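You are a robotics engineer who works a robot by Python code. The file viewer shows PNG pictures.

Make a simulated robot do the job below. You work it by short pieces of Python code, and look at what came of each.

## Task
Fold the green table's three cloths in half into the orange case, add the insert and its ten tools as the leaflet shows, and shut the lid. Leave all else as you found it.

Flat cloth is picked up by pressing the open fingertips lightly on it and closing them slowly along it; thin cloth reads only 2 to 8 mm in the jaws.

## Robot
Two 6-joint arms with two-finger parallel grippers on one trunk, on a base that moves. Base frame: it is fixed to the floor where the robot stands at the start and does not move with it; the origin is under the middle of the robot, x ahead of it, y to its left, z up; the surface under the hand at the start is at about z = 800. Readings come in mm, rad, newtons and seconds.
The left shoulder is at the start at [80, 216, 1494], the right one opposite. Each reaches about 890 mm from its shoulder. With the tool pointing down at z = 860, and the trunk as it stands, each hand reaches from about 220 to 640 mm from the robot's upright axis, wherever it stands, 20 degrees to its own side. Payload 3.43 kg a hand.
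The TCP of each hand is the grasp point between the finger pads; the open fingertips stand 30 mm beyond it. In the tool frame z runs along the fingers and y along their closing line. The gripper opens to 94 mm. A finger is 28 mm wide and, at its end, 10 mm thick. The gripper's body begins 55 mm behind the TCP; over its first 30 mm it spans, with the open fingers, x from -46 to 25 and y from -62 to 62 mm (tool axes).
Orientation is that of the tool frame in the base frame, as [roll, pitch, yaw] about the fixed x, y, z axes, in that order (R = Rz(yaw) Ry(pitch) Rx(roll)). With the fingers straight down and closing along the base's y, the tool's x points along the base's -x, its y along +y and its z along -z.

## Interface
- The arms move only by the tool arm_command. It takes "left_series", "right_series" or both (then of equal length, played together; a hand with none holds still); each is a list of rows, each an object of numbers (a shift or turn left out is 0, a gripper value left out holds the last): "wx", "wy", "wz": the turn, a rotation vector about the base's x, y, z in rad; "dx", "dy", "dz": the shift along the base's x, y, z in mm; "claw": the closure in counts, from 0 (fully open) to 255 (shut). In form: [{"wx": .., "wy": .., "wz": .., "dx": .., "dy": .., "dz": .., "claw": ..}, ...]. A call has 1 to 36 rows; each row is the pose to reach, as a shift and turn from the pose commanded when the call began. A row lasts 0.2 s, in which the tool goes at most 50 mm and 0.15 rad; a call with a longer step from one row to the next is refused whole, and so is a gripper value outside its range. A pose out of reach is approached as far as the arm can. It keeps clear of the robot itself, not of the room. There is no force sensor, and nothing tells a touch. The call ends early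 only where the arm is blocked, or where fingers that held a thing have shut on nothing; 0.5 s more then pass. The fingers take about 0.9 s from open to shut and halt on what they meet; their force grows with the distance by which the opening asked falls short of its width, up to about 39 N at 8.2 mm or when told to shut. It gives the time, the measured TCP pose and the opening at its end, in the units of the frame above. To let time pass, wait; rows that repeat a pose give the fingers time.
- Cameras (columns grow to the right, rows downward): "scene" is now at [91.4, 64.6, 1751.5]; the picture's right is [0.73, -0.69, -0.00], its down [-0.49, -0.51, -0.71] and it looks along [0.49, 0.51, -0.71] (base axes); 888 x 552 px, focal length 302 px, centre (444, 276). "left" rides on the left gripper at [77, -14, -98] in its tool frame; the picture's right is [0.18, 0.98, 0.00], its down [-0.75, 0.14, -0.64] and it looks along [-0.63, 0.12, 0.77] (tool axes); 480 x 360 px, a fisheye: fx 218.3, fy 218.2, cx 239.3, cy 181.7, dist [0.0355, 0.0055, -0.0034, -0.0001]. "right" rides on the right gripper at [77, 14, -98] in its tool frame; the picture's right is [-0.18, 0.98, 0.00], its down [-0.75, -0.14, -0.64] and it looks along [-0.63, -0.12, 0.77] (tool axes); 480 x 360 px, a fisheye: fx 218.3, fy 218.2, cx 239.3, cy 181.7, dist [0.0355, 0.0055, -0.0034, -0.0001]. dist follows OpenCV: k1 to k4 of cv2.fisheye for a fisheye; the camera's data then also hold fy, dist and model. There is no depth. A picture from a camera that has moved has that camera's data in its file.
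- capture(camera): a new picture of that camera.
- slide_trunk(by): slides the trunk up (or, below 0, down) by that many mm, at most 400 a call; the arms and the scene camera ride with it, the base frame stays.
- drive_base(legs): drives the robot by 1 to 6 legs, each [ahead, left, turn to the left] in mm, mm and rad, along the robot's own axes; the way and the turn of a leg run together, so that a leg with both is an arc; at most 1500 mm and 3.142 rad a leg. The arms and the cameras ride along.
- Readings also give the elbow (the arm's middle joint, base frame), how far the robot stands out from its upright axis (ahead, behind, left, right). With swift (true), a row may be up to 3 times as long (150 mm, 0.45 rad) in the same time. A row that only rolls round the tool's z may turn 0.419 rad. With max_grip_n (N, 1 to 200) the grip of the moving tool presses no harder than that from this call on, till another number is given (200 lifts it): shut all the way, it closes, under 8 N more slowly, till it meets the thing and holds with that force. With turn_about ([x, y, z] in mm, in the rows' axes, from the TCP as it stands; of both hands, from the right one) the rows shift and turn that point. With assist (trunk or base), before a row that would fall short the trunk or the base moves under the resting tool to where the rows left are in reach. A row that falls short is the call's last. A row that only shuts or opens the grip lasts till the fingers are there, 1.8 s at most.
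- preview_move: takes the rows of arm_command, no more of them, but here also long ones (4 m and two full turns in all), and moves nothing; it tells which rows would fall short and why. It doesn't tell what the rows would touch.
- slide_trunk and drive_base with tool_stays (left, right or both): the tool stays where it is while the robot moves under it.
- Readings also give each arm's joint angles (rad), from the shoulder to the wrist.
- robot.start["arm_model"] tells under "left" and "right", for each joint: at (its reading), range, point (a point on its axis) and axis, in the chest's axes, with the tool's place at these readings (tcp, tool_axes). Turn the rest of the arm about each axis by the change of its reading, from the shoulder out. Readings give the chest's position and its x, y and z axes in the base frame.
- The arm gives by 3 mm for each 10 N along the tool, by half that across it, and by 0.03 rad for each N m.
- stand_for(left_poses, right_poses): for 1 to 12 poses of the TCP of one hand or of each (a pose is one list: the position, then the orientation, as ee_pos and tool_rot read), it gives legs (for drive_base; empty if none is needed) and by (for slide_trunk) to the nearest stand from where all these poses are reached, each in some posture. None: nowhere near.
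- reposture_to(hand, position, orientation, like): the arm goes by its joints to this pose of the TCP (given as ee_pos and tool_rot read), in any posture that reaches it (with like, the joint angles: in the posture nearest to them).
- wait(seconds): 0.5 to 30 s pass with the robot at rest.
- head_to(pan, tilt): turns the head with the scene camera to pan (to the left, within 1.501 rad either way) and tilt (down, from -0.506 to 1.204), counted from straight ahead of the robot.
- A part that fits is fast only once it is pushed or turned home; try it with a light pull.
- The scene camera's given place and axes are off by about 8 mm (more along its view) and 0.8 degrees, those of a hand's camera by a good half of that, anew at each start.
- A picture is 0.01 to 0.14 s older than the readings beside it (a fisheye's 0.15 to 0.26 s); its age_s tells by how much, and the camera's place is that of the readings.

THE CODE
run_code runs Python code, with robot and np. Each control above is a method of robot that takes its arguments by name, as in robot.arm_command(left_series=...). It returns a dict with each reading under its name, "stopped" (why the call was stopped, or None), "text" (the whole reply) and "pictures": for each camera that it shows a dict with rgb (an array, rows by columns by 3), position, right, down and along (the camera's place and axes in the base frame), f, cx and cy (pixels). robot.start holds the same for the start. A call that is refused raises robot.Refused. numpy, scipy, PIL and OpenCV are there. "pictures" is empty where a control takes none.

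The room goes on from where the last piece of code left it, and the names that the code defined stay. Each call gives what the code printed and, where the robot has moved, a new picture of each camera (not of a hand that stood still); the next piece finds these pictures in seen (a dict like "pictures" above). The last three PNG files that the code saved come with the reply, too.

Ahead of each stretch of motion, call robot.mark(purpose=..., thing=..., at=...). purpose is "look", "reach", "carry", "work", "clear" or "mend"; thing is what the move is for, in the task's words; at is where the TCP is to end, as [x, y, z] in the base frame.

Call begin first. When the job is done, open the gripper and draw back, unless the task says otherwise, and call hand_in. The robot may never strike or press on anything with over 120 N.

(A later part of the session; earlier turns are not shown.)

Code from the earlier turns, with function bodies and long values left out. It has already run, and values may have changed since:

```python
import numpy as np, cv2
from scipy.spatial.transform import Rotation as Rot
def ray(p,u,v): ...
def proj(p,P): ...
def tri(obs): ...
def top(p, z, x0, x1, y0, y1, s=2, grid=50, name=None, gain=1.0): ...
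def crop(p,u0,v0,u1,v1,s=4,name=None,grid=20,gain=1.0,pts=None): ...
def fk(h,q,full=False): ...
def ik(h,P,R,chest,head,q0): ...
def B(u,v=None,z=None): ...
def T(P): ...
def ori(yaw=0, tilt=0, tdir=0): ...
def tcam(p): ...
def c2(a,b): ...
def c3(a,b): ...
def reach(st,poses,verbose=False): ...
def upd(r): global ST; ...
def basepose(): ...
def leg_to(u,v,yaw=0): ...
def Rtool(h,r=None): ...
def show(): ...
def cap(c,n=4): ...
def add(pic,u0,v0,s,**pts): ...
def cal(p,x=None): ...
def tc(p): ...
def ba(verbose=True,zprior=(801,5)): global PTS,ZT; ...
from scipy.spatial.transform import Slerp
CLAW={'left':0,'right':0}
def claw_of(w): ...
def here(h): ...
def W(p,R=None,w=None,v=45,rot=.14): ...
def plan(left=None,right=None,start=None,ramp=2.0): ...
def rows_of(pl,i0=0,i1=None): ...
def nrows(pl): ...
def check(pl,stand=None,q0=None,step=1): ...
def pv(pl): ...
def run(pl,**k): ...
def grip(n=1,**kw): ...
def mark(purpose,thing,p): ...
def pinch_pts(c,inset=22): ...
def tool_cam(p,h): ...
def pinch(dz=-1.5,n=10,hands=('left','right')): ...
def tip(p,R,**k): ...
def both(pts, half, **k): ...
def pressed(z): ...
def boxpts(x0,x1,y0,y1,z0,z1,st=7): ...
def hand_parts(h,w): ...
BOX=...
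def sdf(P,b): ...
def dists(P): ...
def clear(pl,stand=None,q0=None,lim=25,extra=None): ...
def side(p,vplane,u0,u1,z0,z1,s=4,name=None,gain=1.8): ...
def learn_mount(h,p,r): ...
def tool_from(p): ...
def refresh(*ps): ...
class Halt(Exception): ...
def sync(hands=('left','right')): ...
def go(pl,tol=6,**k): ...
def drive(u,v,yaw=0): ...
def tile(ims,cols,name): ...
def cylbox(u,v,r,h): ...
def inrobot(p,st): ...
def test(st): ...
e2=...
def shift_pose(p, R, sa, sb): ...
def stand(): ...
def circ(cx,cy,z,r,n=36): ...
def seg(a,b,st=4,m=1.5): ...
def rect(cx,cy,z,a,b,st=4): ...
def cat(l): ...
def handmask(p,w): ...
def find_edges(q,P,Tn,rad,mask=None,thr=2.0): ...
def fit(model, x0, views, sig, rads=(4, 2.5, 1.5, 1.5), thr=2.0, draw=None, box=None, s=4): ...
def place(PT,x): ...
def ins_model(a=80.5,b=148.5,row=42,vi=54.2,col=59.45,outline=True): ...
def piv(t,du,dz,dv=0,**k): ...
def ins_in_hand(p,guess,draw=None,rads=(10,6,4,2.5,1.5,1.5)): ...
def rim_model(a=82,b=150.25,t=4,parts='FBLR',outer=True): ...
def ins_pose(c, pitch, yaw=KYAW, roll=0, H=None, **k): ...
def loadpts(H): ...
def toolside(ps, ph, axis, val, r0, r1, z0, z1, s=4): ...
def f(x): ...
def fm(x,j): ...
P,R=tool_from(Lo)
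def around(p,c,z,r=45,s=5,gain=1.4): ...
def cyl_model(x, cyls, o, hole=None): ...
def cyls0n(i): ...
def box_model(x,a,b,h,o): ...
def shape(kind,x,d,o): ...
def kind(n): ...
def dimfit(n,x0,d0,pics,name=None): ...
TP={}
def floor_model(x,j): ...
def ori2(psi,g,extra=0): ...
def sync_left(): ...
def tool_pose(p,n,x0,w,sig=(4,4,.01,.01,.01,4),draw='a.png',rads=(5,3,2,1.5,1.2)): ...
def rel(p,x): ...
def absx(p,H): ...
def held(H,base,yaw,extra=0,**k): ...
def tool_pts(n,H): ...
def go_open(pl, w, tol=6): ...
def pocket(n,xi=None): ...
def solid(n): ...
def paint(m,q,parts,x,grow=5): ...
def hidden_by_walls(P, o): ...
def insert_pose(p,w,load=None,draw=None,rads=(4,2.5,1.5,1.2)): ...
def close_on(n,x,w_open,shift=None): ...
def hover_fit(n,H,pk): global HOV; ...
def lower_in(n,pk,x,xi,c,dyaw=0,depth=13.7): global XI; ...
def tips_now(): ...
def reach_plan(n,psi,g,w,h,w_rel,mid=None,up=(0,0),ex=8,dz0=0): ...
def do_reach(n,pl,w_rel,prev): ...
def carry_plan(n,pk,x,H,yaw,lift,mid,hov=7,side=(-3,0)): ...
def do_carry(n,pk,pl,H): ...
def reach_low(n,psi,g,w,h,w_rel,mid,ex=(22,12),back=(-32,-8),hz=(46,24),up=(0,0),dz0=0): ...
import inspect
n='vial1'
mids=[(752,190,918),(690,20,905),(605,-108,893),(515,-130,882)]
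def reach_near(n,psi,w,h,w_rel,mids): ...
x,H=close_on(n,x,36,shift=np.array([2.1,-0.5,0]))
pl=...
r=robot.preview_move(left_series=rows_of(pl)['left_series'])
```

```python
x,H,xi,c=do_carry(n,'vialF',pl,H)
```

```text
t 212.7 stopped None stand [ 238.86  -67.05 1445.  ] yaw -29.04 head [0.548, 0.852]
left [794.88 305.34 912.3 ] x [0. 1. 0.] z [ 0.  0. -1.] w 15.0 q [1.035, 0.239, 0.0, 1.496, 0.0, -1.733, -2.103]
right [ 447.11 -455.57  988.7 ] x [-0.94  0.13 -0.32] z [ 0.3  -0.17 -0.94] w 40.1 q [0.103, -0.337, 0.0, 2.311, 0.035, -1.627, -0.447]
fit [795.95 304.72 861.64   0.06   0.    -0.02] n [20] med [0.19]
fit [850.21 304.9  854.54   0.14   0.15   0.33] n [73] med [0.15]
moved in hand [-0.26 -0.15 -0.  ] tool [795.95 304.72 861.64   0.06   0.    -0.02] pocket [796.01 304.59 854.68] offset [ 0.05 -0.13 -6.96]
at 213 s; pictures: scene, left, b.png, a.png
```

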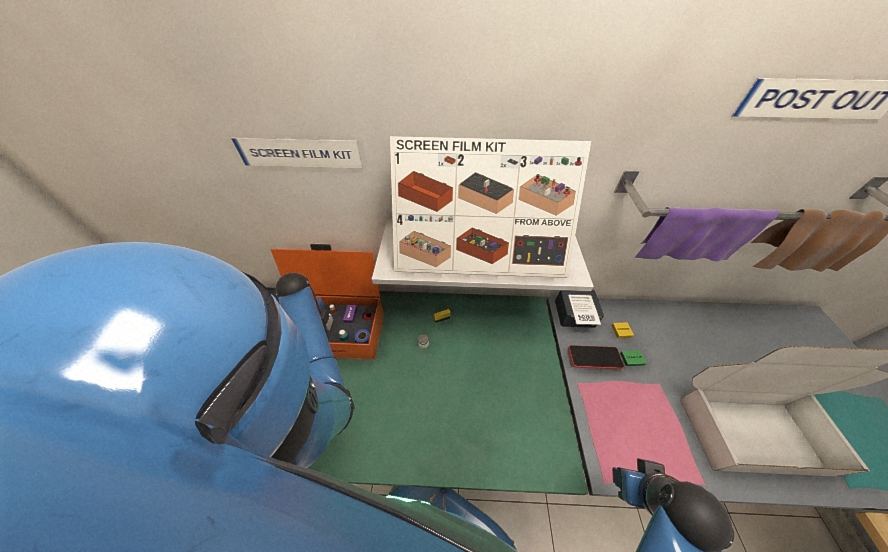

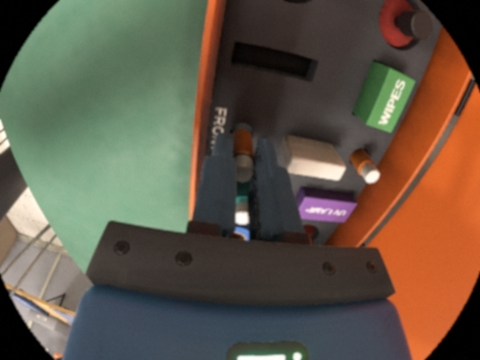

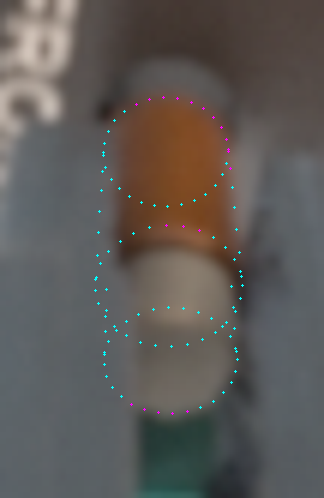

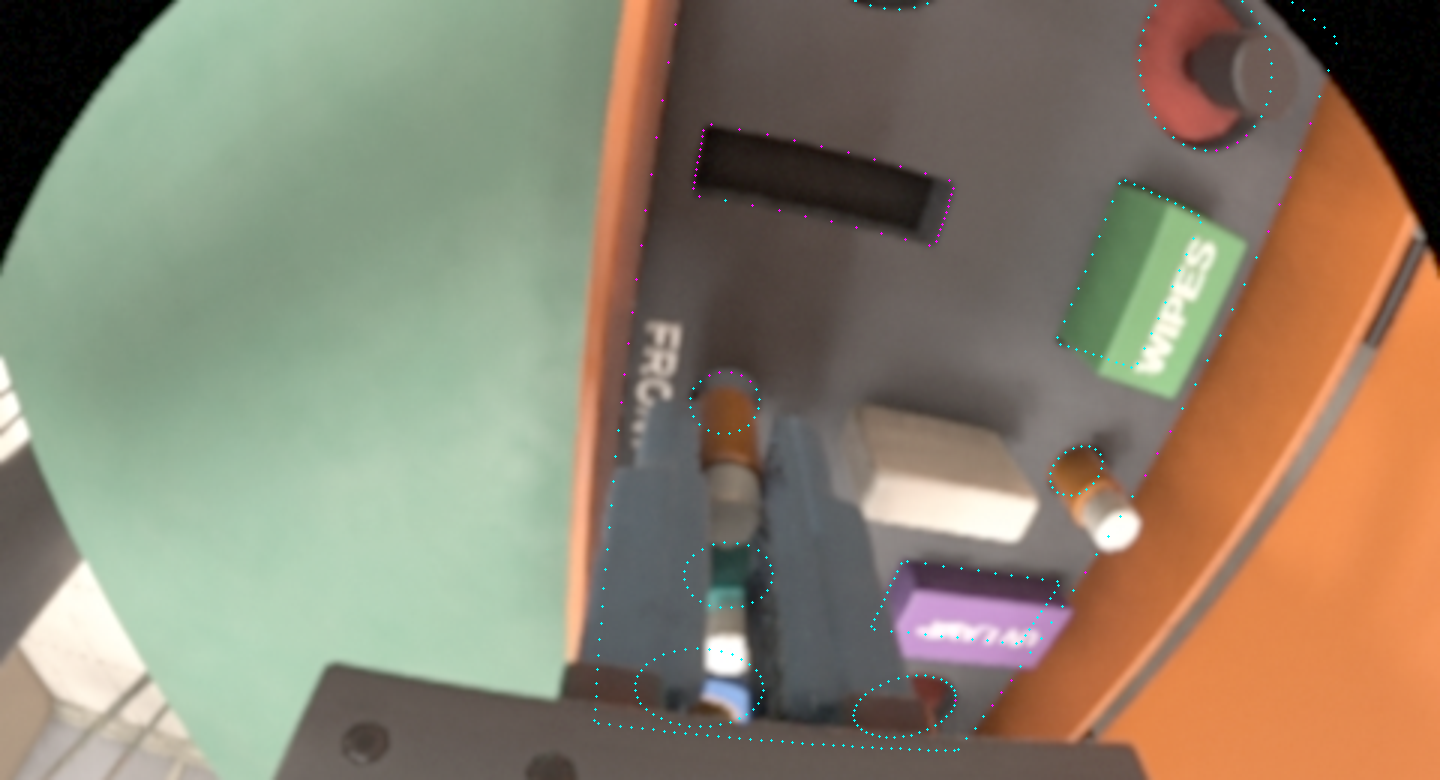

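```python
p=lower_in(n,'vialF',x,xi,c,dyaw=0)
```

```text
t 214.0 stopped None stand [ 238.8   -67.24 1445.  ] yaw -29.05 head [0.548, 0.852]
left [795.45 305.46 892.9 ] x [0. 1. 0.] z [ 0.  0. -1.] w 15.0 q [1.035, 0.241, 0.0, 1.435, 0.0, -1.672, -2.103]
right [ 446.99 -455.63  988.7 ] x [-0.94  0.13 -0.32] z [ 0.3  -0.17 -0.94] w 40.1 q [0.103, -0.337, 0.0, 2.311, 0.035, -1.627, -0.447]
fit [850.32 304.71 855.72   0.1    0.13   0.34] n [63] med [0.14]
hand off aim [0.42 0.21 0.43] tool in pocket at [  0.33   0.42 -13.61]
at 214 s; pictures: scene, left, b.png, a.png
```

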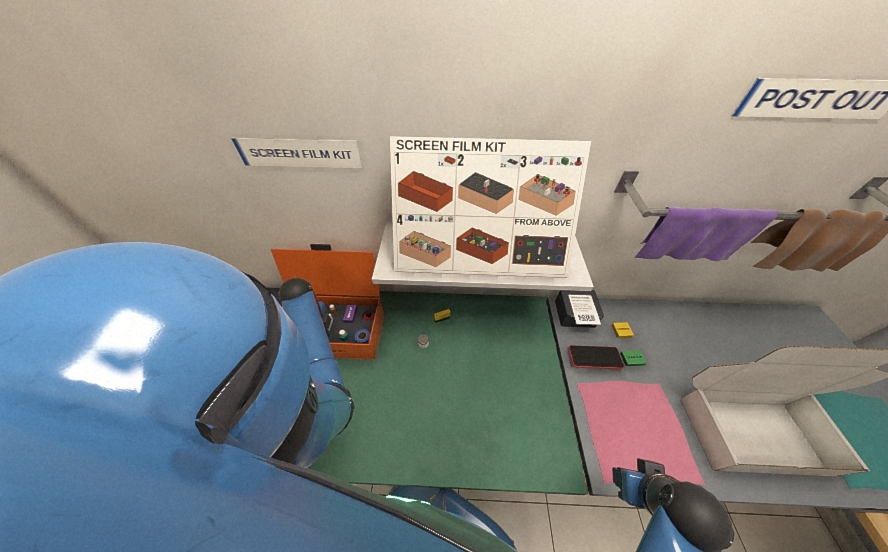

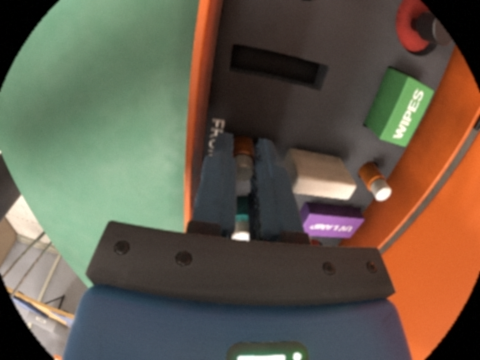

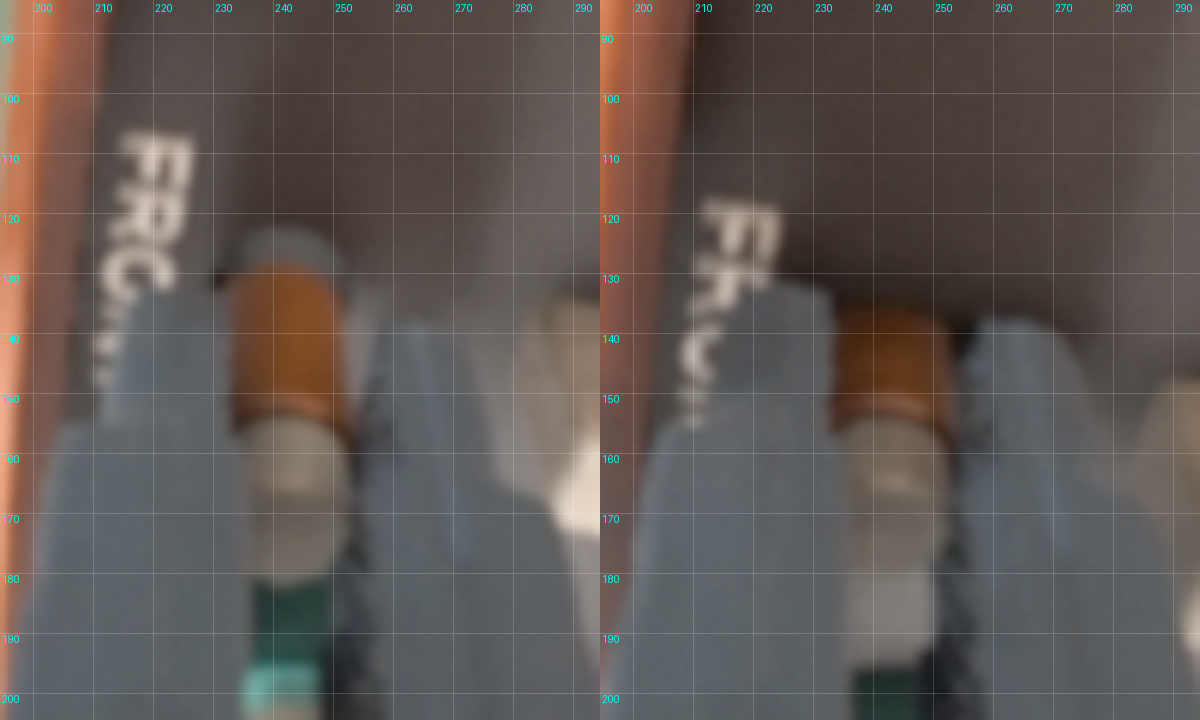

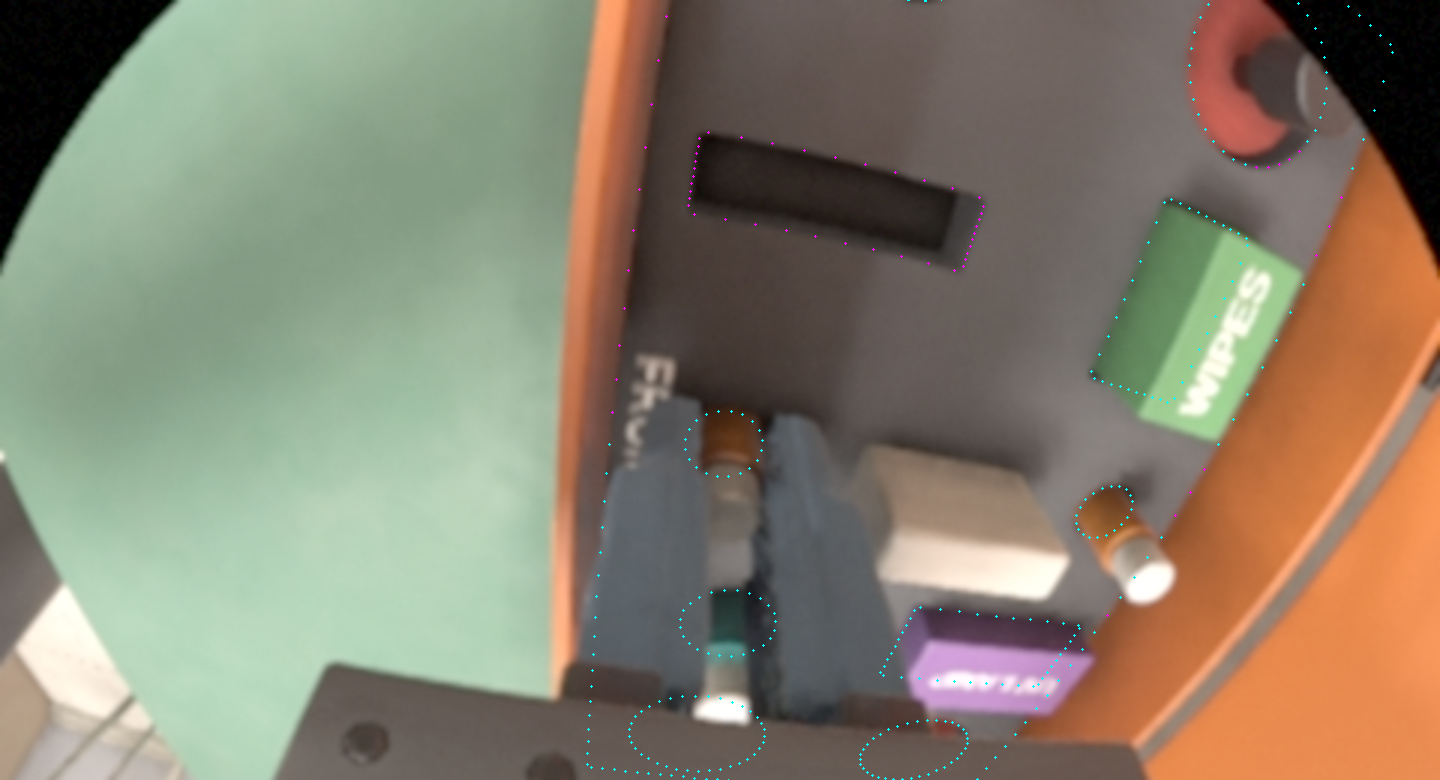

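```python
n='jar'
BOX['jar']=((828.4-17,828.4+17),(1.3-17,1.3+17),(800,830))
pl=reach_low(n,-90,0,54,18.2,20.5,mid=lambda w:[tip([760,195,916],ori2(-90,0,6),w=w,v=48),tip([752,100,890],ori2(-90,0,12),w=w,v=48),tip([768,30,868],ori2(-90,0,14),w=w,v=45)],ex=(14,9),back=(-26,-5),hz=(36,18),up=(0.7,0))
print(np.round(pl['left']['p'],0).tolist())
r=robot.preview_move(left_series=rows_of(pl)['left_series']); print(r['text'])
```

```text
left rows 15 ik err 0.0 at 1 qmin [ 0.28 -0.18  1.36 -0.05 -1.83 -2.1 ] qmax [ 1.03  0.24  1.98  0.04 -1.46 -1.34]
   near: {('finger', 'front'): (3.4, 0), ('finger', 'caseR'): (10.6, 6), ('finger', 'jar'): (9.0, 12), ('finger', 'insert'): (11.6, 0), ('finger', 'handle'): (8.3, 0), ('finger', 'in_vialF'): (1.7, 1), ('wrist', 'shelf'): (14.1, 11), ('forearm', 'shelf'): (15.1, 11)}
[[796.0, 305.0, 897.0], [797.0, 305.0, 909.0], [794.0, 304.0, 933.0], [774.0, 275.0, 944.0], [763.0, 228.0, 946.0], [755.0, 181.0, 945.0], [748.0, 136.0, 932.0], [746.0, 92.0, 917.0], [753.0, 50.0, 904.0], [774.0, 15.0, 891.0], [802.0, 3.0, 879.0], [819.0, 1.0, 866.0], [825.0, 1.0, 857.0], [828.0, 1.0, 850.0], [828.0, 1.0, 848.0]]
every row is in reach
at 214 s; pictures: scene
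```

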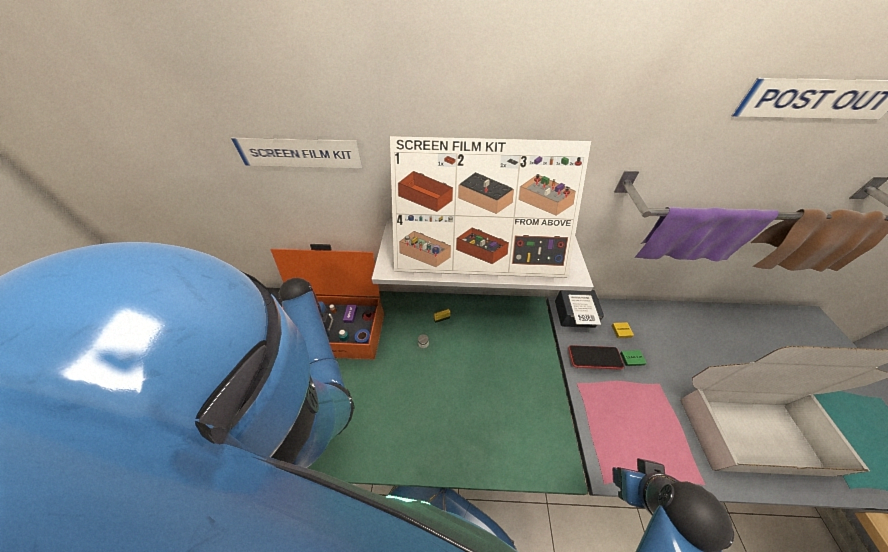

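```python
pl=reach_low(n,-90,0,54,18.2,20.5,mid=lambda w:[tip([758,190,917],ori2(-90,0,6),w=w,v=48),tip([748,100,896],ori2(-90,0,12),w=w,v=48),tip([766,30,868],ori2(-90,0,14),w=w,v=45)],ex=(14,9),back=(-26,-5),hz=(36,18),up=(0.7,0))
x,H=do_reach(n,pl,20.5,'vial1')
```

```text
left rows 15 ik err 0.0 at 1 qmin [ 0.28 -0.19  1.36 -0.05 -1.84 -2.1 ] qmax [ 1.03  0.24  2.    0.04 -1.46 -1.34]
   near: {('finger', 'front'): (3.4, 0), ('finger', 'caseR'): (14.9, 6), ('finger', 'jar'): (9.0, 12), ('finger', 'insert'): (11.6, 0), ('finger', 'handle'): (8.3, 0), ('finger', 'in_vialF'): (1.7, 1), ('wrist', 'shelf'): (14.2, 11), ('forearm', 'shelf'): (15.2, 11)}
t 218.2 stopped None stand [ 238.61  -67.18 1445.  ] yaw -29.05 head [0.548, 0.85]
left [827.94   1.42 848.2 ] x [-0.  1. -0.] z [-0.01 -0.   -1.  ] w 53.4 q [0.316, 0.197, 0.0, 1.353, 0.005, -1.555, -1.379]
right [ 446.89 -455.59  988.7 ] x [-0.94  0.13 -0.32] z [ 0.3  -0.17 -0.94] w 40.1 q [0.103, -0.337, 0.0, 2.311, 0.035, -1.627, -0.447]
fit [828.26  -0.16 800.     0.     0.    -0.  ] n [46] med [0.47]
seen from the hand [-0.73 -0.27 48.22] [-179.82    0.31   90.07]
at 218 s; pictures: scene, left, a.png
```

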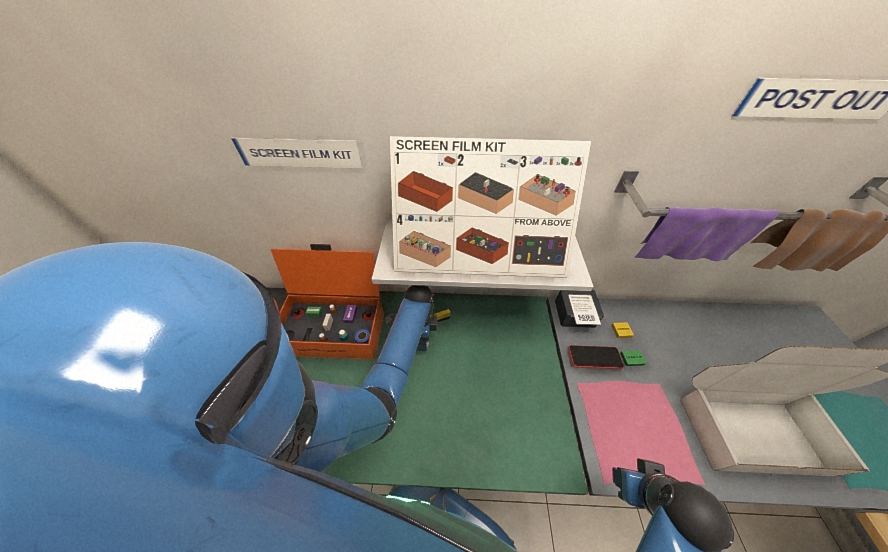

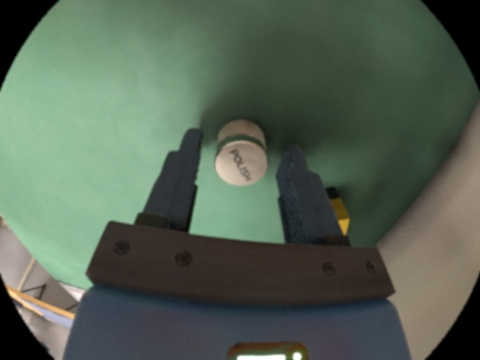

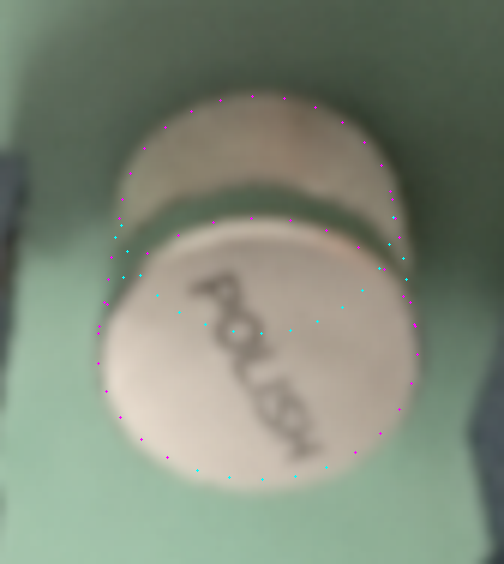

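```python
BOX.pop(n); x,H=close_on(n,x,54,shift=None)
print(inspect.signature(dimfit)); 
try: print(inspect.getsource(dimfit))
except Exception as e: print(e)
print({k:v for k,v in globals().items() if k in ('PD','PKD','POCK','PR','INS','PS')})
```

```text
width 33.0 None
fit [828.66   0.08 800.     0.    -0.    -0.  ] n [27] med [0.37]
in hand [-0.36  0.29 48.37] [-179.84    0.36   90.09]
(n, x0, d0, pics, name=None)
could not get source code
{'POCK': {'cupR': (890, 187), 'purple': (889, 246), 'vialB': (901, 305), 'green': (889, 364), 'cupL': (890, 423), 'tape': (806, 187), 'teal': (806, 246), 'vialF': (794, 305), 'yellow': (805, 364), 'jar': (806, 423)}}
at 220 s; pictures: scene, left, b.png
```

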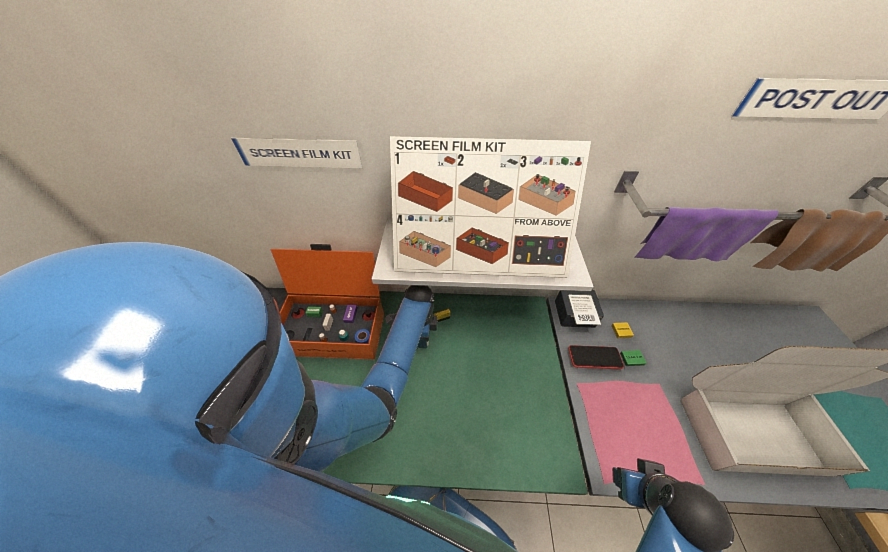

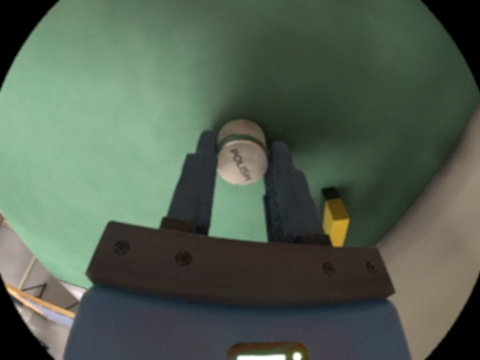

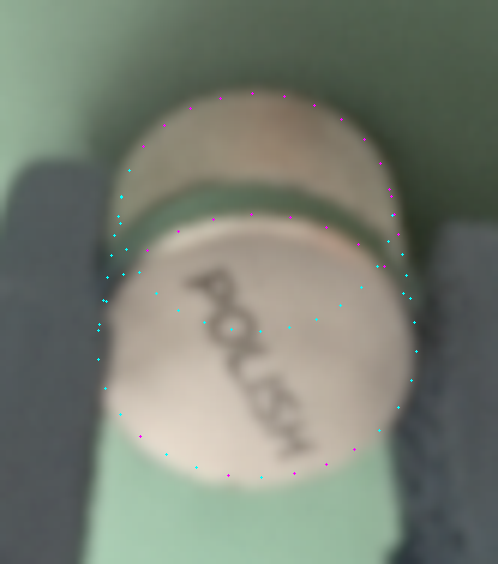

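```python
pl=carry_plan(n,'jar',x,H,0,lift=[([-3,0,10],0,5,13),([-26,3,22],0,13,28)],mid=[([762,34,852],0,14),([746,100,896],0,11),([757,195,914],0,5),([792,370,913],0,1)],side=(0,0))
r=robot.preview_move(left_series=rows_of(pl)['left_series']); print(r['text'])
print(np.round(pl['left']['p'],0).tolist())
clear(pl,lim=20,extra={'left':tool_pts(n,H)})
```

```text
left rows 19 ik err 0.0 at 17 qmin [ 0.28 -0.19  1.1  -0.05 -1.89 -2.28] qmax [ 1.22  0.5   2.06  0.03 -1.46 -1.34]
   near: {('load', 'table'): (3.1, 0), ('load', 'insert'): (7.0, 18)}
every row is in reach
[[828.0, 1.0, 851.0], [823.0, 1.0, 857.0], [799.0, 2.0, 866.0], [766.0, 16.0, 884.0], [746.0, 46.0, 908.0], [738.0, 81.0, 934.0], [738.0, 122.0, 950.0], [746.0, 165.0, 960.0], [755.0, 208.0, 962.0], [764.0, 252.0, 962.0], [773.0, 296.0, 962.0], [783.0, 339.0, 962.0], [793.0, 378.0, 961.0], [802.0, 406.0, 957.0], [808.0, 424.0, 943.0], [808.0, 424.0, 927.0], [808.0, 424.0, 917.0], [808.0, 424.0, 912.0], [808.0, 424.0, 911.0]]
left rows 19 ik err 0.0 at 17 qmin [ 0.28 -0.19  1.1  -0.05 -1.89 -2.28] qmax [ 1.22  0.5   2.06  0.03 -1.46 -1.34]
   near: {('finger', 'caseL'): (13.4, 18), ('wrist', 'shelf'): (17.4, 1), ('load', 'front'): (16.3, 11), ('load', 'caseL'): (13.9, 18), ('load', 'caseR'): (16.5, 7), ('load', 'table'): (3.1, 0), ('load', 'insert'): (7.0, 18), ('forearm', 'shelf'): (18.4, 1)}
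at 220 s; pictures: scene
```

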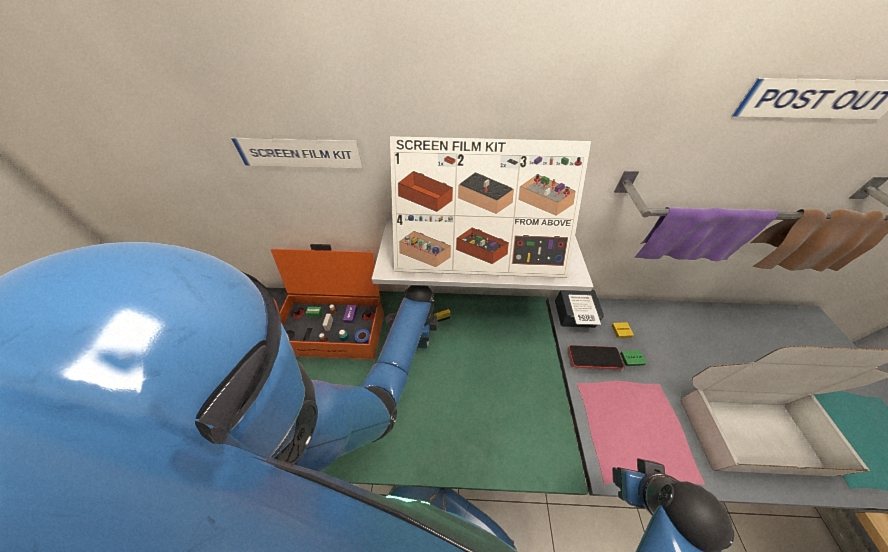

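```python
x,H,xi,c=do_carry(n,'jar',pl,H)
```

```text
t 224.0 stopped None stand [ 238.99  -66.99 1445.  ] yaw -29.04 head [0.548, 0.852]
left [806.54 425.44 910.3 ] x [-0.    1.   -0.01] z [-0.   -0.01 -1.  ] w 33.0 q [1.225, 0.492, 0.0, 1.108, 0.002, -1.604, -2.286]
right [ 447.15 -455.47  988.7 ] x [-0.94  0.13 -0.32] z [ 0.3  -0.17 -0.94] w 40.1 q [0.103, -0.337, 0.0, 2.311, 0.035, -1.627, -0.447]
fit [808.44 423.54 861.96  -0.07  -0.34   0.12] n [20] med [0.24]
fit [849.93 305.08 855.51   0.16  -0.09   0.2 ] n [33] med [0.13]
moved in hand [-0.7   0.98  0.  ] tool [808.44 423.54 861.96  -0.07  -0.34   0.12] pocket [807.46 423.88 855.77] offset [-0.98  0.34 -6.19]
at 224 s; pictures: scene, left, b.png, a.png
```

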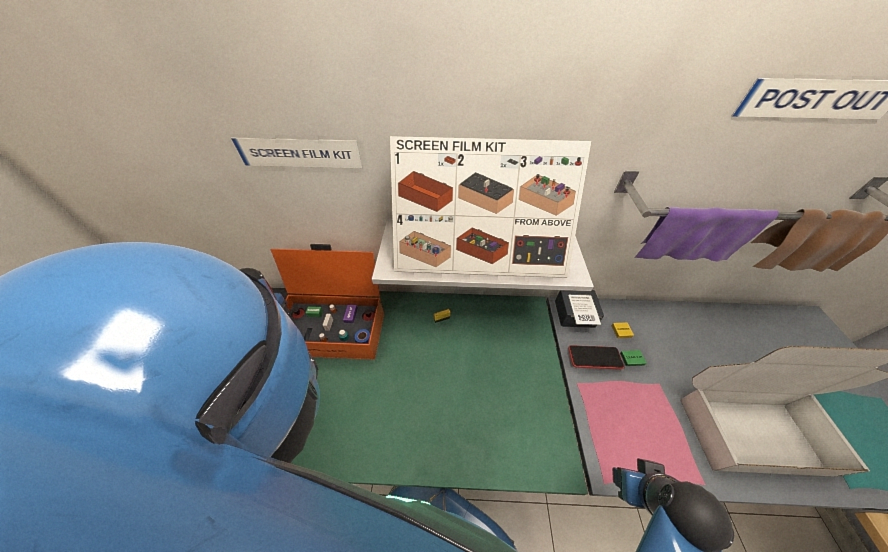

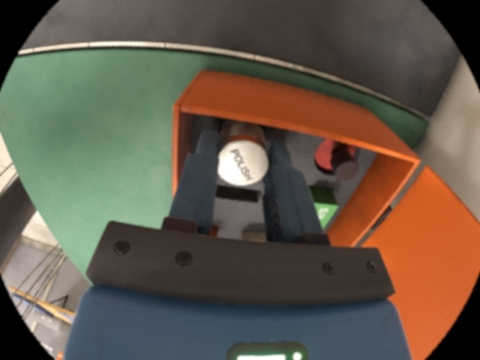

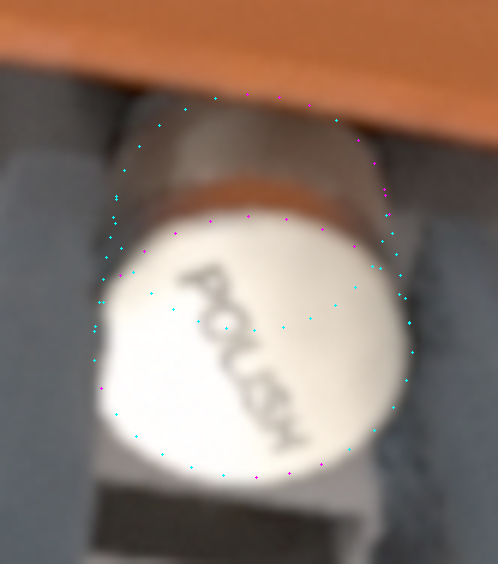

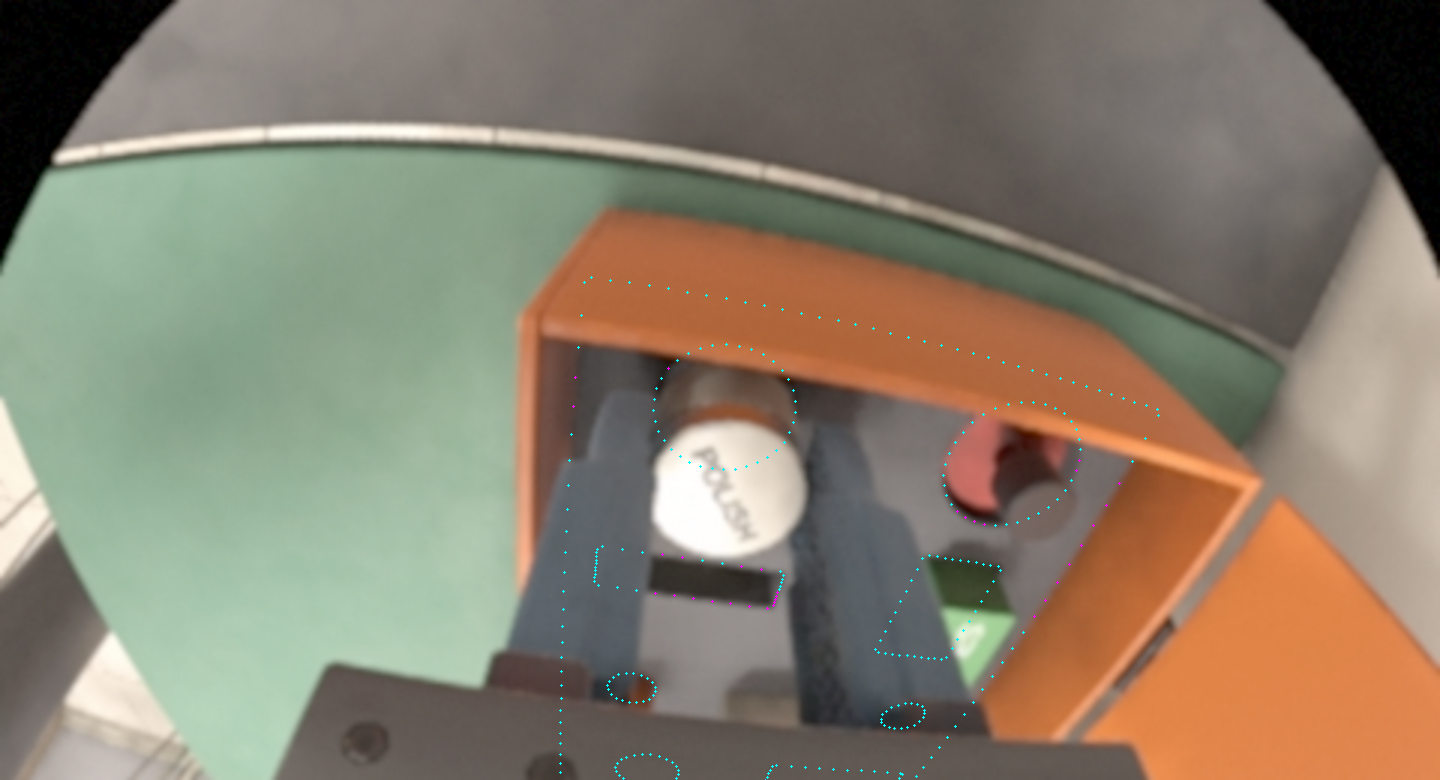

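```python
x=x.copy(); x[0]-=0.8; x[1]+=0.5
p=lower_in(n,'jar',x,xi,c,dyaw=0)
```

```text
t 225.4 stopped None stand [ 238.86  -67.05 1445.  ] yaw -29.05 head [0.548, 0.852]
left [806.44 425.16 890.3 ] x [-0.  1. -0.] z [-0. -0. -1.] w 33.0 q [1.225, 0.499, 0.0, 1.031, 0.002, -1.536, -2.285]
right [ 447.11 -455.57  988.7 ] x [-0.94  0.13 -0.32] z [ 0.3  -0.17 -0.94] w 40.1 q [0.103, -0.337, 0.0, 2.311, 0.035, -1.627, -0.447]
fit [850.6  305.15 855.03   0.6   -0.3    0.84] n [32] med [0.12]
hand off aim [ 0.11 -0.17  0.13] tool in pocket at [  0.81   0.28 -14.12]
at 225 s; pictures: scene, left, b.png, a.png
```

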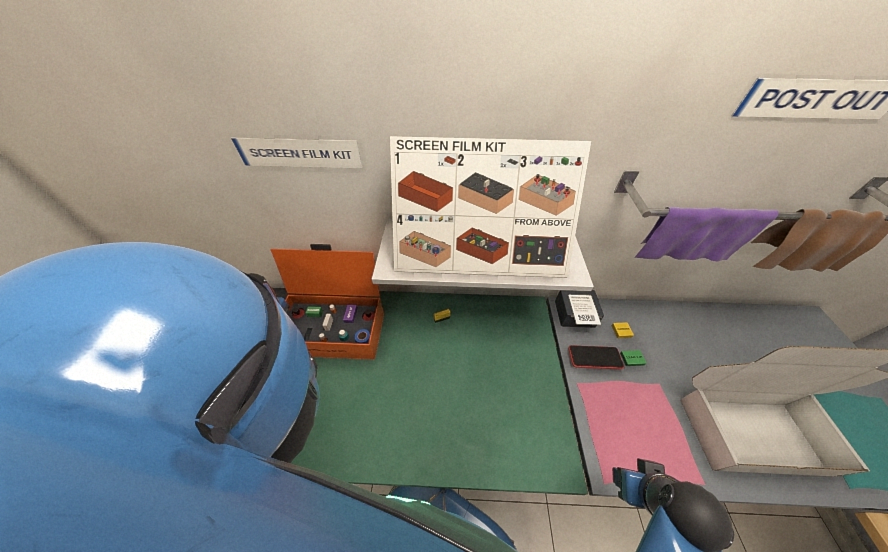

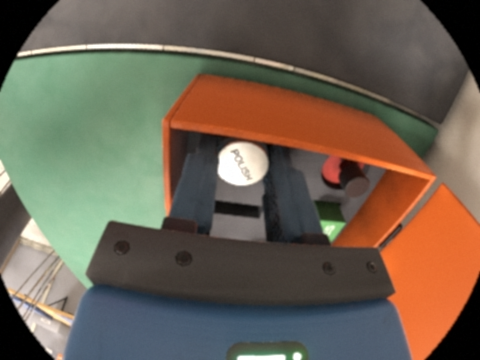

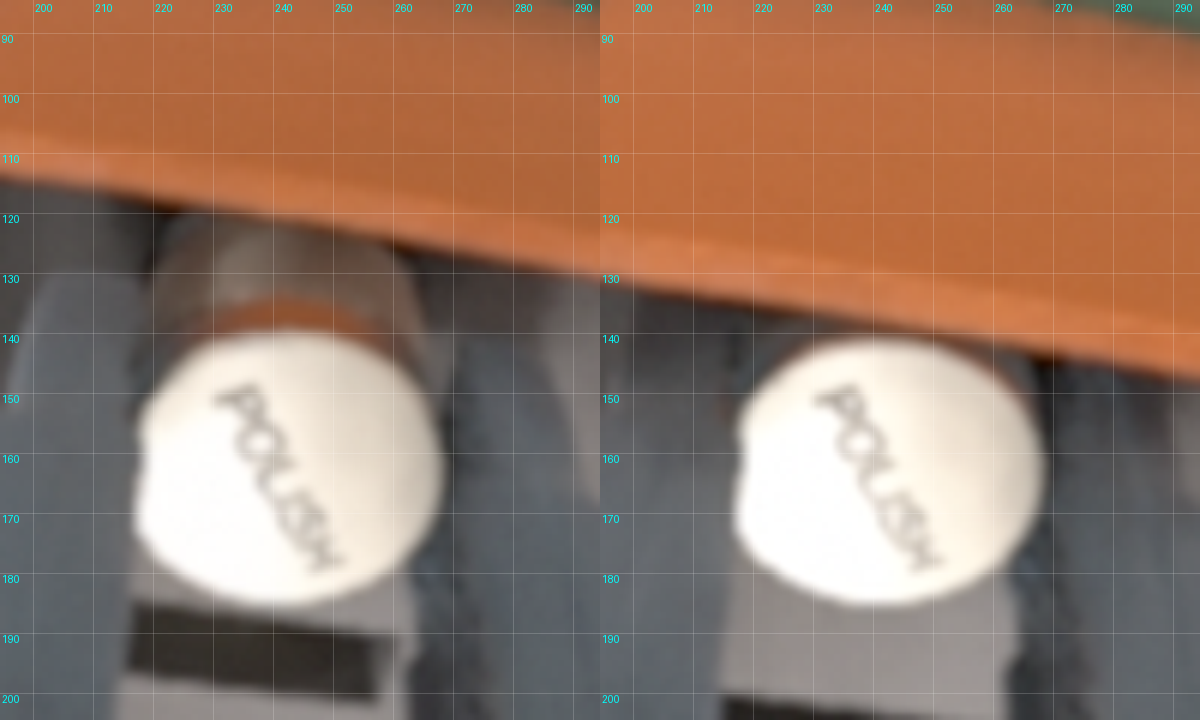

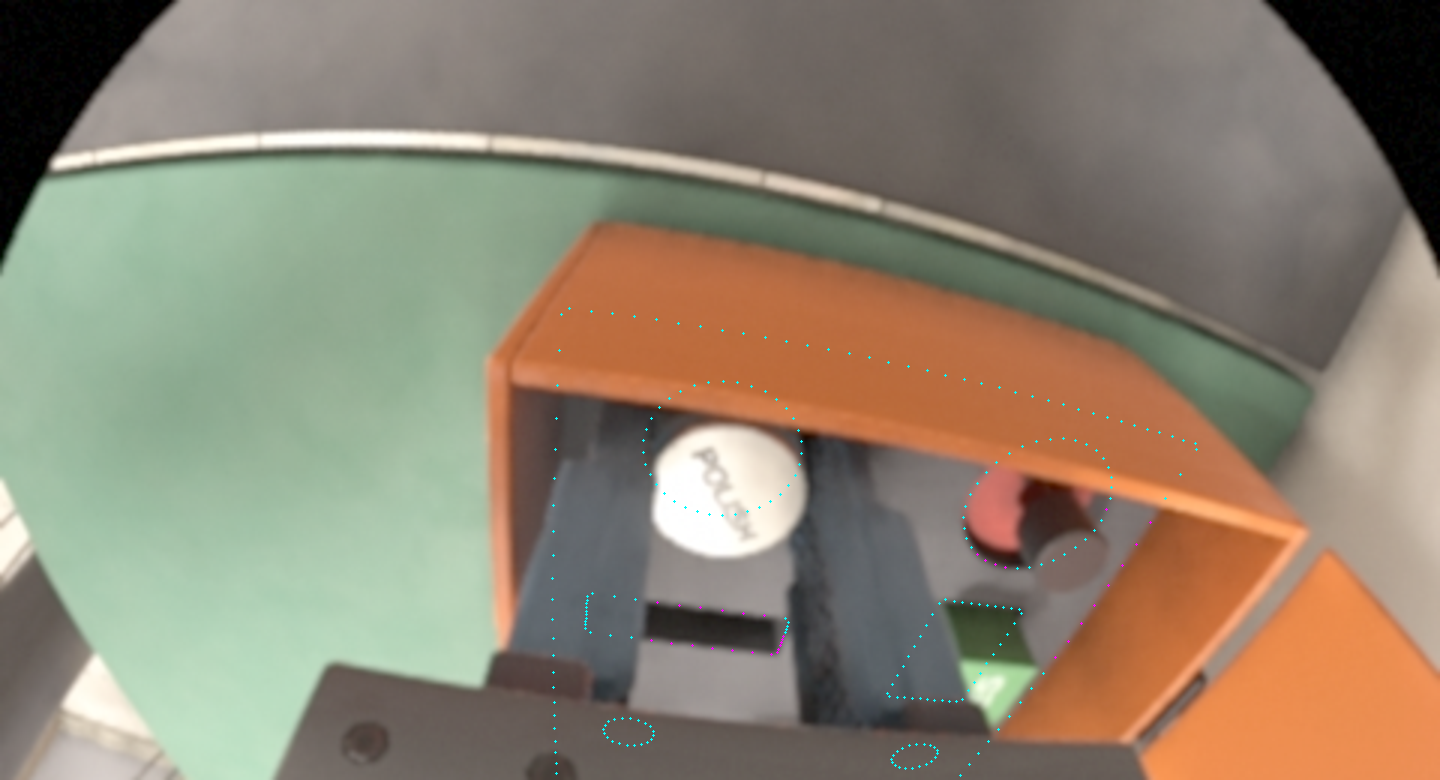

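```python
n='yellow'
own=BOX.pop('yellow')
for g in [0,8,14,20]:
  for psi in [-67]:
    end=np.array([926.15,-52.9,820.])
    print('g',g)
    pl=plan(left=[tip(end+[0,0,1],ori2(psi,g),w=30,v=11)],start={'left':(end-30*T(ori2(psi,g)[:,2]),ori2(psi,g))})
    clear(pl,lim=45)
BOX['yellow']=own
print(np.round(T(ori2(-67,14)[:,0]),2),np.round(T(ori2(-67,14)[:,1]),2),np.round(T(ori2(-67,14)[:,2]),2), np.round(T(ori2(-67,14,10)[:,2]),2))
```

```text
g 0
left rows 4 ik err 0.0 at 3 qmin [ 0.25  0.58  0.77 -0.   -1.35 -0.91] qmax [ 0.25  0.58  0.77 -0.   -1.35 -0.91]
   near: {('finger', 'table'): (21.1, 0), ('body', 'wall'): (26.8, 0), ('cam', 'bracket'): (42.2, 3), ('wrist', 'shelf'): (23.0, 3), ('forearm', 'shelf'): (-4.9, 3), ('forearm', 'leaflet'): (20.9, 3)}
g 8
left rows 4 ik err 0.0 at 1 qmin [ 0.3   0.49  0.9   0.12 -1.32 -0.99] qmax [ 0.3   0.49  0.91  0.12 -1.32 -0.99]
   near: {('finger', 'table'): (19.2, 0), ('body', 'wall'): (31.6, 0), ('cam', 'bracket'): (39.2, 3), ('wrist', 'shelf'): (25.3, 3), ('wrist', 'bracket'): (41.8, 3), ('forearm', 'shelf'): (7.1, 3), ('forearm', 'leaflet'): (31.8, 3), ('forearm', 'bracket'): (38.3, 3)}
g 14
left rows 4 ik err 0.0 at 1 qmin [ 0.34  0.45  0.97  0.21 -1.29 -1.05] qmax [ 0.34  0.45  0.97  0.21 -1.29 -1.05]
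   near: {('finger', 'table'): (17.7, 0), ('body', 'wall'): (35.4, 3), ('cam', 'bracket'): (41.0, 3), ('wrist', 'shelf'): (30.0, 3), ('wrist', 'bracket'): (19.6, 3), ('forearm', 'shelf'): (15.1, 3), ('forearm', 'leaflet'): (39.7, 3), ('forearm', 'bracket'): (19.1, 3)}
g 20
left rows 4 ik err 0.0 at 0 qmin [ 0.38  0.41  1.01  0.32 -1.25 -1.12] qmax [ 0.38  0.41  1.01  0.32 -1.25 -1.12]
   near: {('finger', 'table'): (16.3, 0), ('body', 'wall'): (39.2, 0), ('wrist', 'shelf'): (37.2, 3), ('wrist', 'bracket'): (-1.7, 3), ('forearm', 'shelf'): (23.6, 3), ('forearm', 'bracket'): (-0.8, 0)}
[-0.38  0.89 -0.24] [ 0.92  0.39 -0.  ] [ 0.09 -0.22 -0.97] [ 0.26 -0.22 -0.94]
at 225 s; pictures: none, as the robot has not moved
```

```python
print(TP['yellow'])
# re-measure the squeegee in the scene picture and keep an exact solid for the clearance check
ps=cap('scene',3)
own=BOX.pop('yellow')
def ypts():
    a=np.radians(TP['yellow'][2]); e1=np.array([np.cos(a),np.sin(a),0]); e2=np.array([-np.sin(a),np.cos(a),0]); c0=np.array([*TP['yellow'][:2],800.])
    return c0,e1,e2
psi=-67; g=14
pl=reach_low(n,psi,g,38,20.5,41,mid=lambda w:[tip([790,300,917],ori2(-85,4,3),w=w,v=48),tip([757,175,917],ori2(-78,9,9),w=w,v=48),tip([750,85,893],ori2(-72,12,14),w=w,v=48),tip([785,0,868],ori2(psi,g,19),w=w,v=48),tip([850,-42,856],ori2(psi,g,19),w=w,v=45)],ex=(17,9),back=(-20,-2),hz=(31,14),up=(0,0))
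clear(pl,lim=22)
print(np.round(pl['left']['p'],0).tolist())
r=robot.preview_move(left_series=rows_of(pl)['left_series']); print(r['text'])
BOX['yellow']=own
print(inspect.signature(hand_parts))
```

```text
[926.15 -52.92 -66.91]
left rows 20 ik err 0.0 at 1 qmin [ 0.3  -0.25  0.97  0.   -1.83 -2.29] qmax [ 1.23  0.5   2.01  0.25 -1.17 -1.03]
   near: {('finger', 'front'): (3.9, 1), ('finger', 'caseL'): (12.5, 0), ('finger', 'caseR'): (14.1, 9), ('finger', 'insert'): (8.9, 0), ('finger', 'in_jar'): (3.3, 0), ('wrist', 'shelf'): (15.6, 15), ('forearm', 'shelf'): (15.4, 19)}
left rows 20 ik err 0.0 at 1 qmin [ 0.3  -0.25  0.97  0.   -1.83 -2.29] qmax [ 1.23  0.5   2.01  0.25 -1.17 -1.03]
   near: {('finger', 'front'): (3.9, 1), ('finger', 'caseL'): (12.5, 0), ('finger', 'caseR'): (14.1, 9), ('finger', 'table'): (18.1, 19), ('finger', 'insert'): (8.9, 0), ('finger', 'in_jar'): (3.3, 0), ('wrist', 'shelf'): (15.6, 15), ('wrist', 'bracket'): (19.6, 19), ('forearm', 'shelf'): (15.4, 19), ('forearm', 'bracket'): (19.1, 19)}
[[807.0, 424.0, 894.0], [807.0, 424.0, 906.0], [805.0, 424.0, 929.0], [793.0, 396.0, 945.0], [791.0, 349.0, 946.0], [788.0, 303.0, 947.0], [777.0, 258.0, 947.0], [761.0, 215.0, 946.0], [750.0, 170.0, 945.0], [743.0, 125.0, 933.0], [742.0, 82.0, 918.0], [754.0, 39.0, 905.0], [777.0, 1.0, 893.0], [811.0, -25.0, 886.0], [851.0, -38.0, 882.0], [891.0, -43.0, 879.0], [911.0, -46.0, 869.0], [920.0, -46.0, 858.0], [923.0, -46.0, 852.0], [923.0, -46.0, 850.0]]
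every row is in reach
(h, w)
at 225 s; pictures: scene
```

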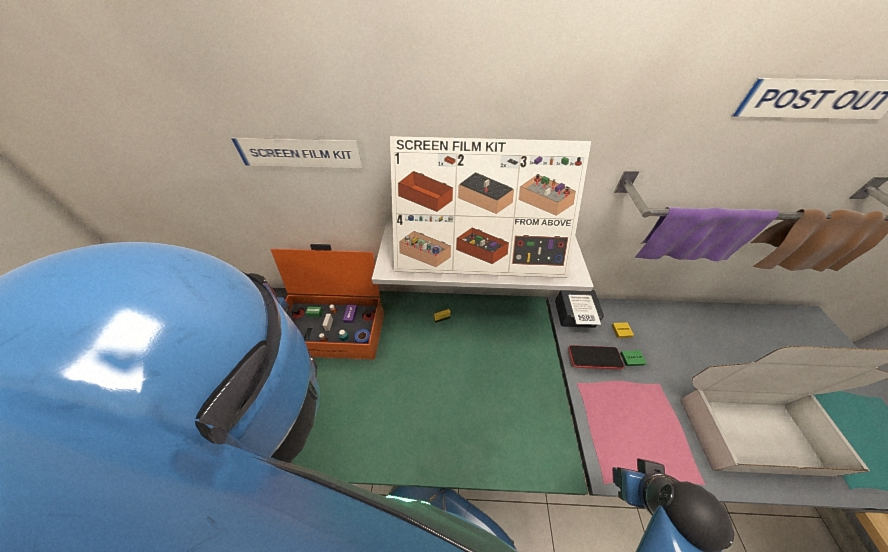

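```python
own=BOX.pop('yellow')
pl=reach_low(n,psi,g,40,21.5,40,mid=lambda w:[tip([788,300,917],ori2(-85,4,3),w=w,v=48),tip([755,175,918],ori2(-78,9,9),w=w,v=48),tip([748,85,895],ori2(-72,12,14),w=w,v=48),tip([785,0,868],ori2(psi,g,19),w=w,v=48),tip([850,-42,856],ori2(psi,g,19),w=w,v=45)],ex=(18,10),back=(-14,-2),hz=(30,13),up=(0.5,0))
BOX['yellow']=own
hp=hand_parts('left',40); print({k:np.array(v).shape for k,v in hp.items()})
c0,e1,e2=ypts()
P=pl['left']['p']; Rs=pl['left']['R']
for i in range(12,len(P)):
  for s in [0.5,1.0]:
    p_=P[i-1]*(1-s)+P[i]*s; R_=Slerp([0,1],Rot.from_matrix([Rs[i-1],Rs[i]]))(s).as_matrix()
    pts=np.array([T(R_@q) for q in hp['finger']])+p_
    d=pts-c0; loc=np.c_[d@e1,d@e2,d[:,2]-19]
    q=np.abs(loc)-[28.4,7.5,19]; dist=np.linalg.norm(np.maximum(q,0),axis=1)+np.minimum(q.max(1),0)
    print(i,s,np.round(p_,0),round(dist.min(),1))
```

```text
left rows 20 ik err 0.0 at 1 qmin [ 0.3  -0.25  0.97  0.   -1.84 -2.28] qmax [ 1.22  0.5   2.02  0.25 -1.15 -1.03]
   near: {('finger', 'front'): (4.5, 0), ('finger', 'caseL'): (12.5, 0), ('finger', 'caseR'): (15.5, 9), ('finger', 'insert'): (8.9, 0), ('finger', 'in_jar'): (2.6, 0), ('forearm', 'shelf'): (14.8, 19)}
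Traceback (most recent call last):
  File "code113", line 4, in <module>
    hp=hand_parts('left',40); print({k:np.array(v).shape for k,v in hp.items()})
                                       ~~~~~~~~^^^
ValueError: setting an array element with a sequence. The requested array has an inhomogeneous shape after 1 dimensions. The detected shape was (2,) + inhomogeneous part.
at 225 s; pictures: none, as the robot has not moved
```

```python
hp=hand_parts('left',40); print({k:(np.array(v[0]).shape,v[1]) for k,v in hp.items()})
c0,e1,e2=ypts()
def ycheck(pl,i0=12):
  P=pl['left']['p']; Rs=pl['left']['R']
  for i in range(i0,len(P)):
    for s in [0.5,1.0]:
      p_=P[i-1]*(1-s)+P[i]*s; R_=Slerp([0,1],Rot.from_matrix([Rs[i-1],Rs[i]]))(s).as_matrix()
      pts=np.array([T(R_@q) for q in hp['finger'][0]])+p_
      d=pts-c0; loc=np.c_[d@e1,d@e2,d[:,2]-19]
      q=np.abs(loc)-[28.4,7.5,19]; dist=np.linalg.norm(np.maximum(q,0),axis=1)+np.minimum(q.max(1),0)
      print(i,s,np.round(p_,0),round(dist.min(),1))
ycheck(pl,14)
```

```text
{'finger': ((1320, 3), 0), 'body': ((3054, 3), 0), 'cam': ((2, 3), 27), 'wrist': ((4, 3), 41)}
Traceback (most recent call last):
  File "code114", line 12, in <module>
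    ycheck(pl,14)
    ~~~~~~^^^^^^^
  File "code114", line 7, in ycheck
    p_=P[i-1]*(1-s)+P[i]*s; R_=Slerp([0,1],Rot.from_matrix([Rs[i-1],Rs[i]]))(s).as_matrix()
                                           ~~~~~~~~~~~~~~~^^^^^^^^^^^^^^^^^
ValueError: setting an array element with a sequence.
at 225 s; pictures: none, as the robot has not moved
```

```python
def ycheck(pl,i0=12):
  P=pl['left']['p']; Rs=pl['left']['R']
  Rs=[r.as_matrix() if isinstance(r,Rot) else r for r in Rs]
  for i in range(i0,len(P)):
    for s in [0.5,1.0]:
      p_=P[i-1]*(1-s)+P[i]*s; R_=Slerp([0,1],Rot.from_matrix([Rs[i-1],Rs[i]]))(s).as_matrix()
      pts=np.array([T(R_@q) for q in hp['finger'][0]])+p_
      d=pts-c0; loc=np.c_[d@e1,d@e2,d[:,2]-19]
      q=np.abs(loc)-[28.4,7.5,19]; dist=np.linalg.norm(np.maximum(q,0),axis=1)+np.minimum(q.max(1),0)
      print(i,s,np.round(p_,0),round(dist.min(),1),np.round(T(R_[:,2]),2))
ycheck(pl,14)
```

```text
14 0.5 [830. -31. 884.] 49.1 [ 0.4  -0.22 -0.89]
14 1.0 [850. -37. 882.] 32.6 [ 0.4  -0.22 -0.89]
15 0.5 [870. -40. 881.] 21.1 [ 0.4  -0.22 -0.89]
15 1.0 [890. -42. 880.] 15.8 [ 0.39 -0.22 -0.89]
16 0.5 [901. -44. 874.] 9.2 [ 0.35 -0.22 -0.91]
16 1.0 [912. -46. 869.] 9.0 [ 0.31 -0.22 -0.92]
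17 0.5 [916. -46. 863.] 9.9 [ 0.25 -0.22 -0.94]
17 1.0 [920. -46. 857.] 11.5 [ 0.2  -0.22 -0.95]
18 0.5 [922. -46. 855.] 12.0 [ 0.16 -0.22 -0.96]
18 1.0 [923. -46. 852.] 11.9 [ 0.12 -0.22 -0.97]
19 0.5 [923. -46. 851.] 12.2 [ 0.11 -0.22 -0.97]
19 1.0 [923. -46. 851.] 12.5 [ 0.09 -0.22 -0.97]
at 225 s; pictures: none, as the robot has not moved
```

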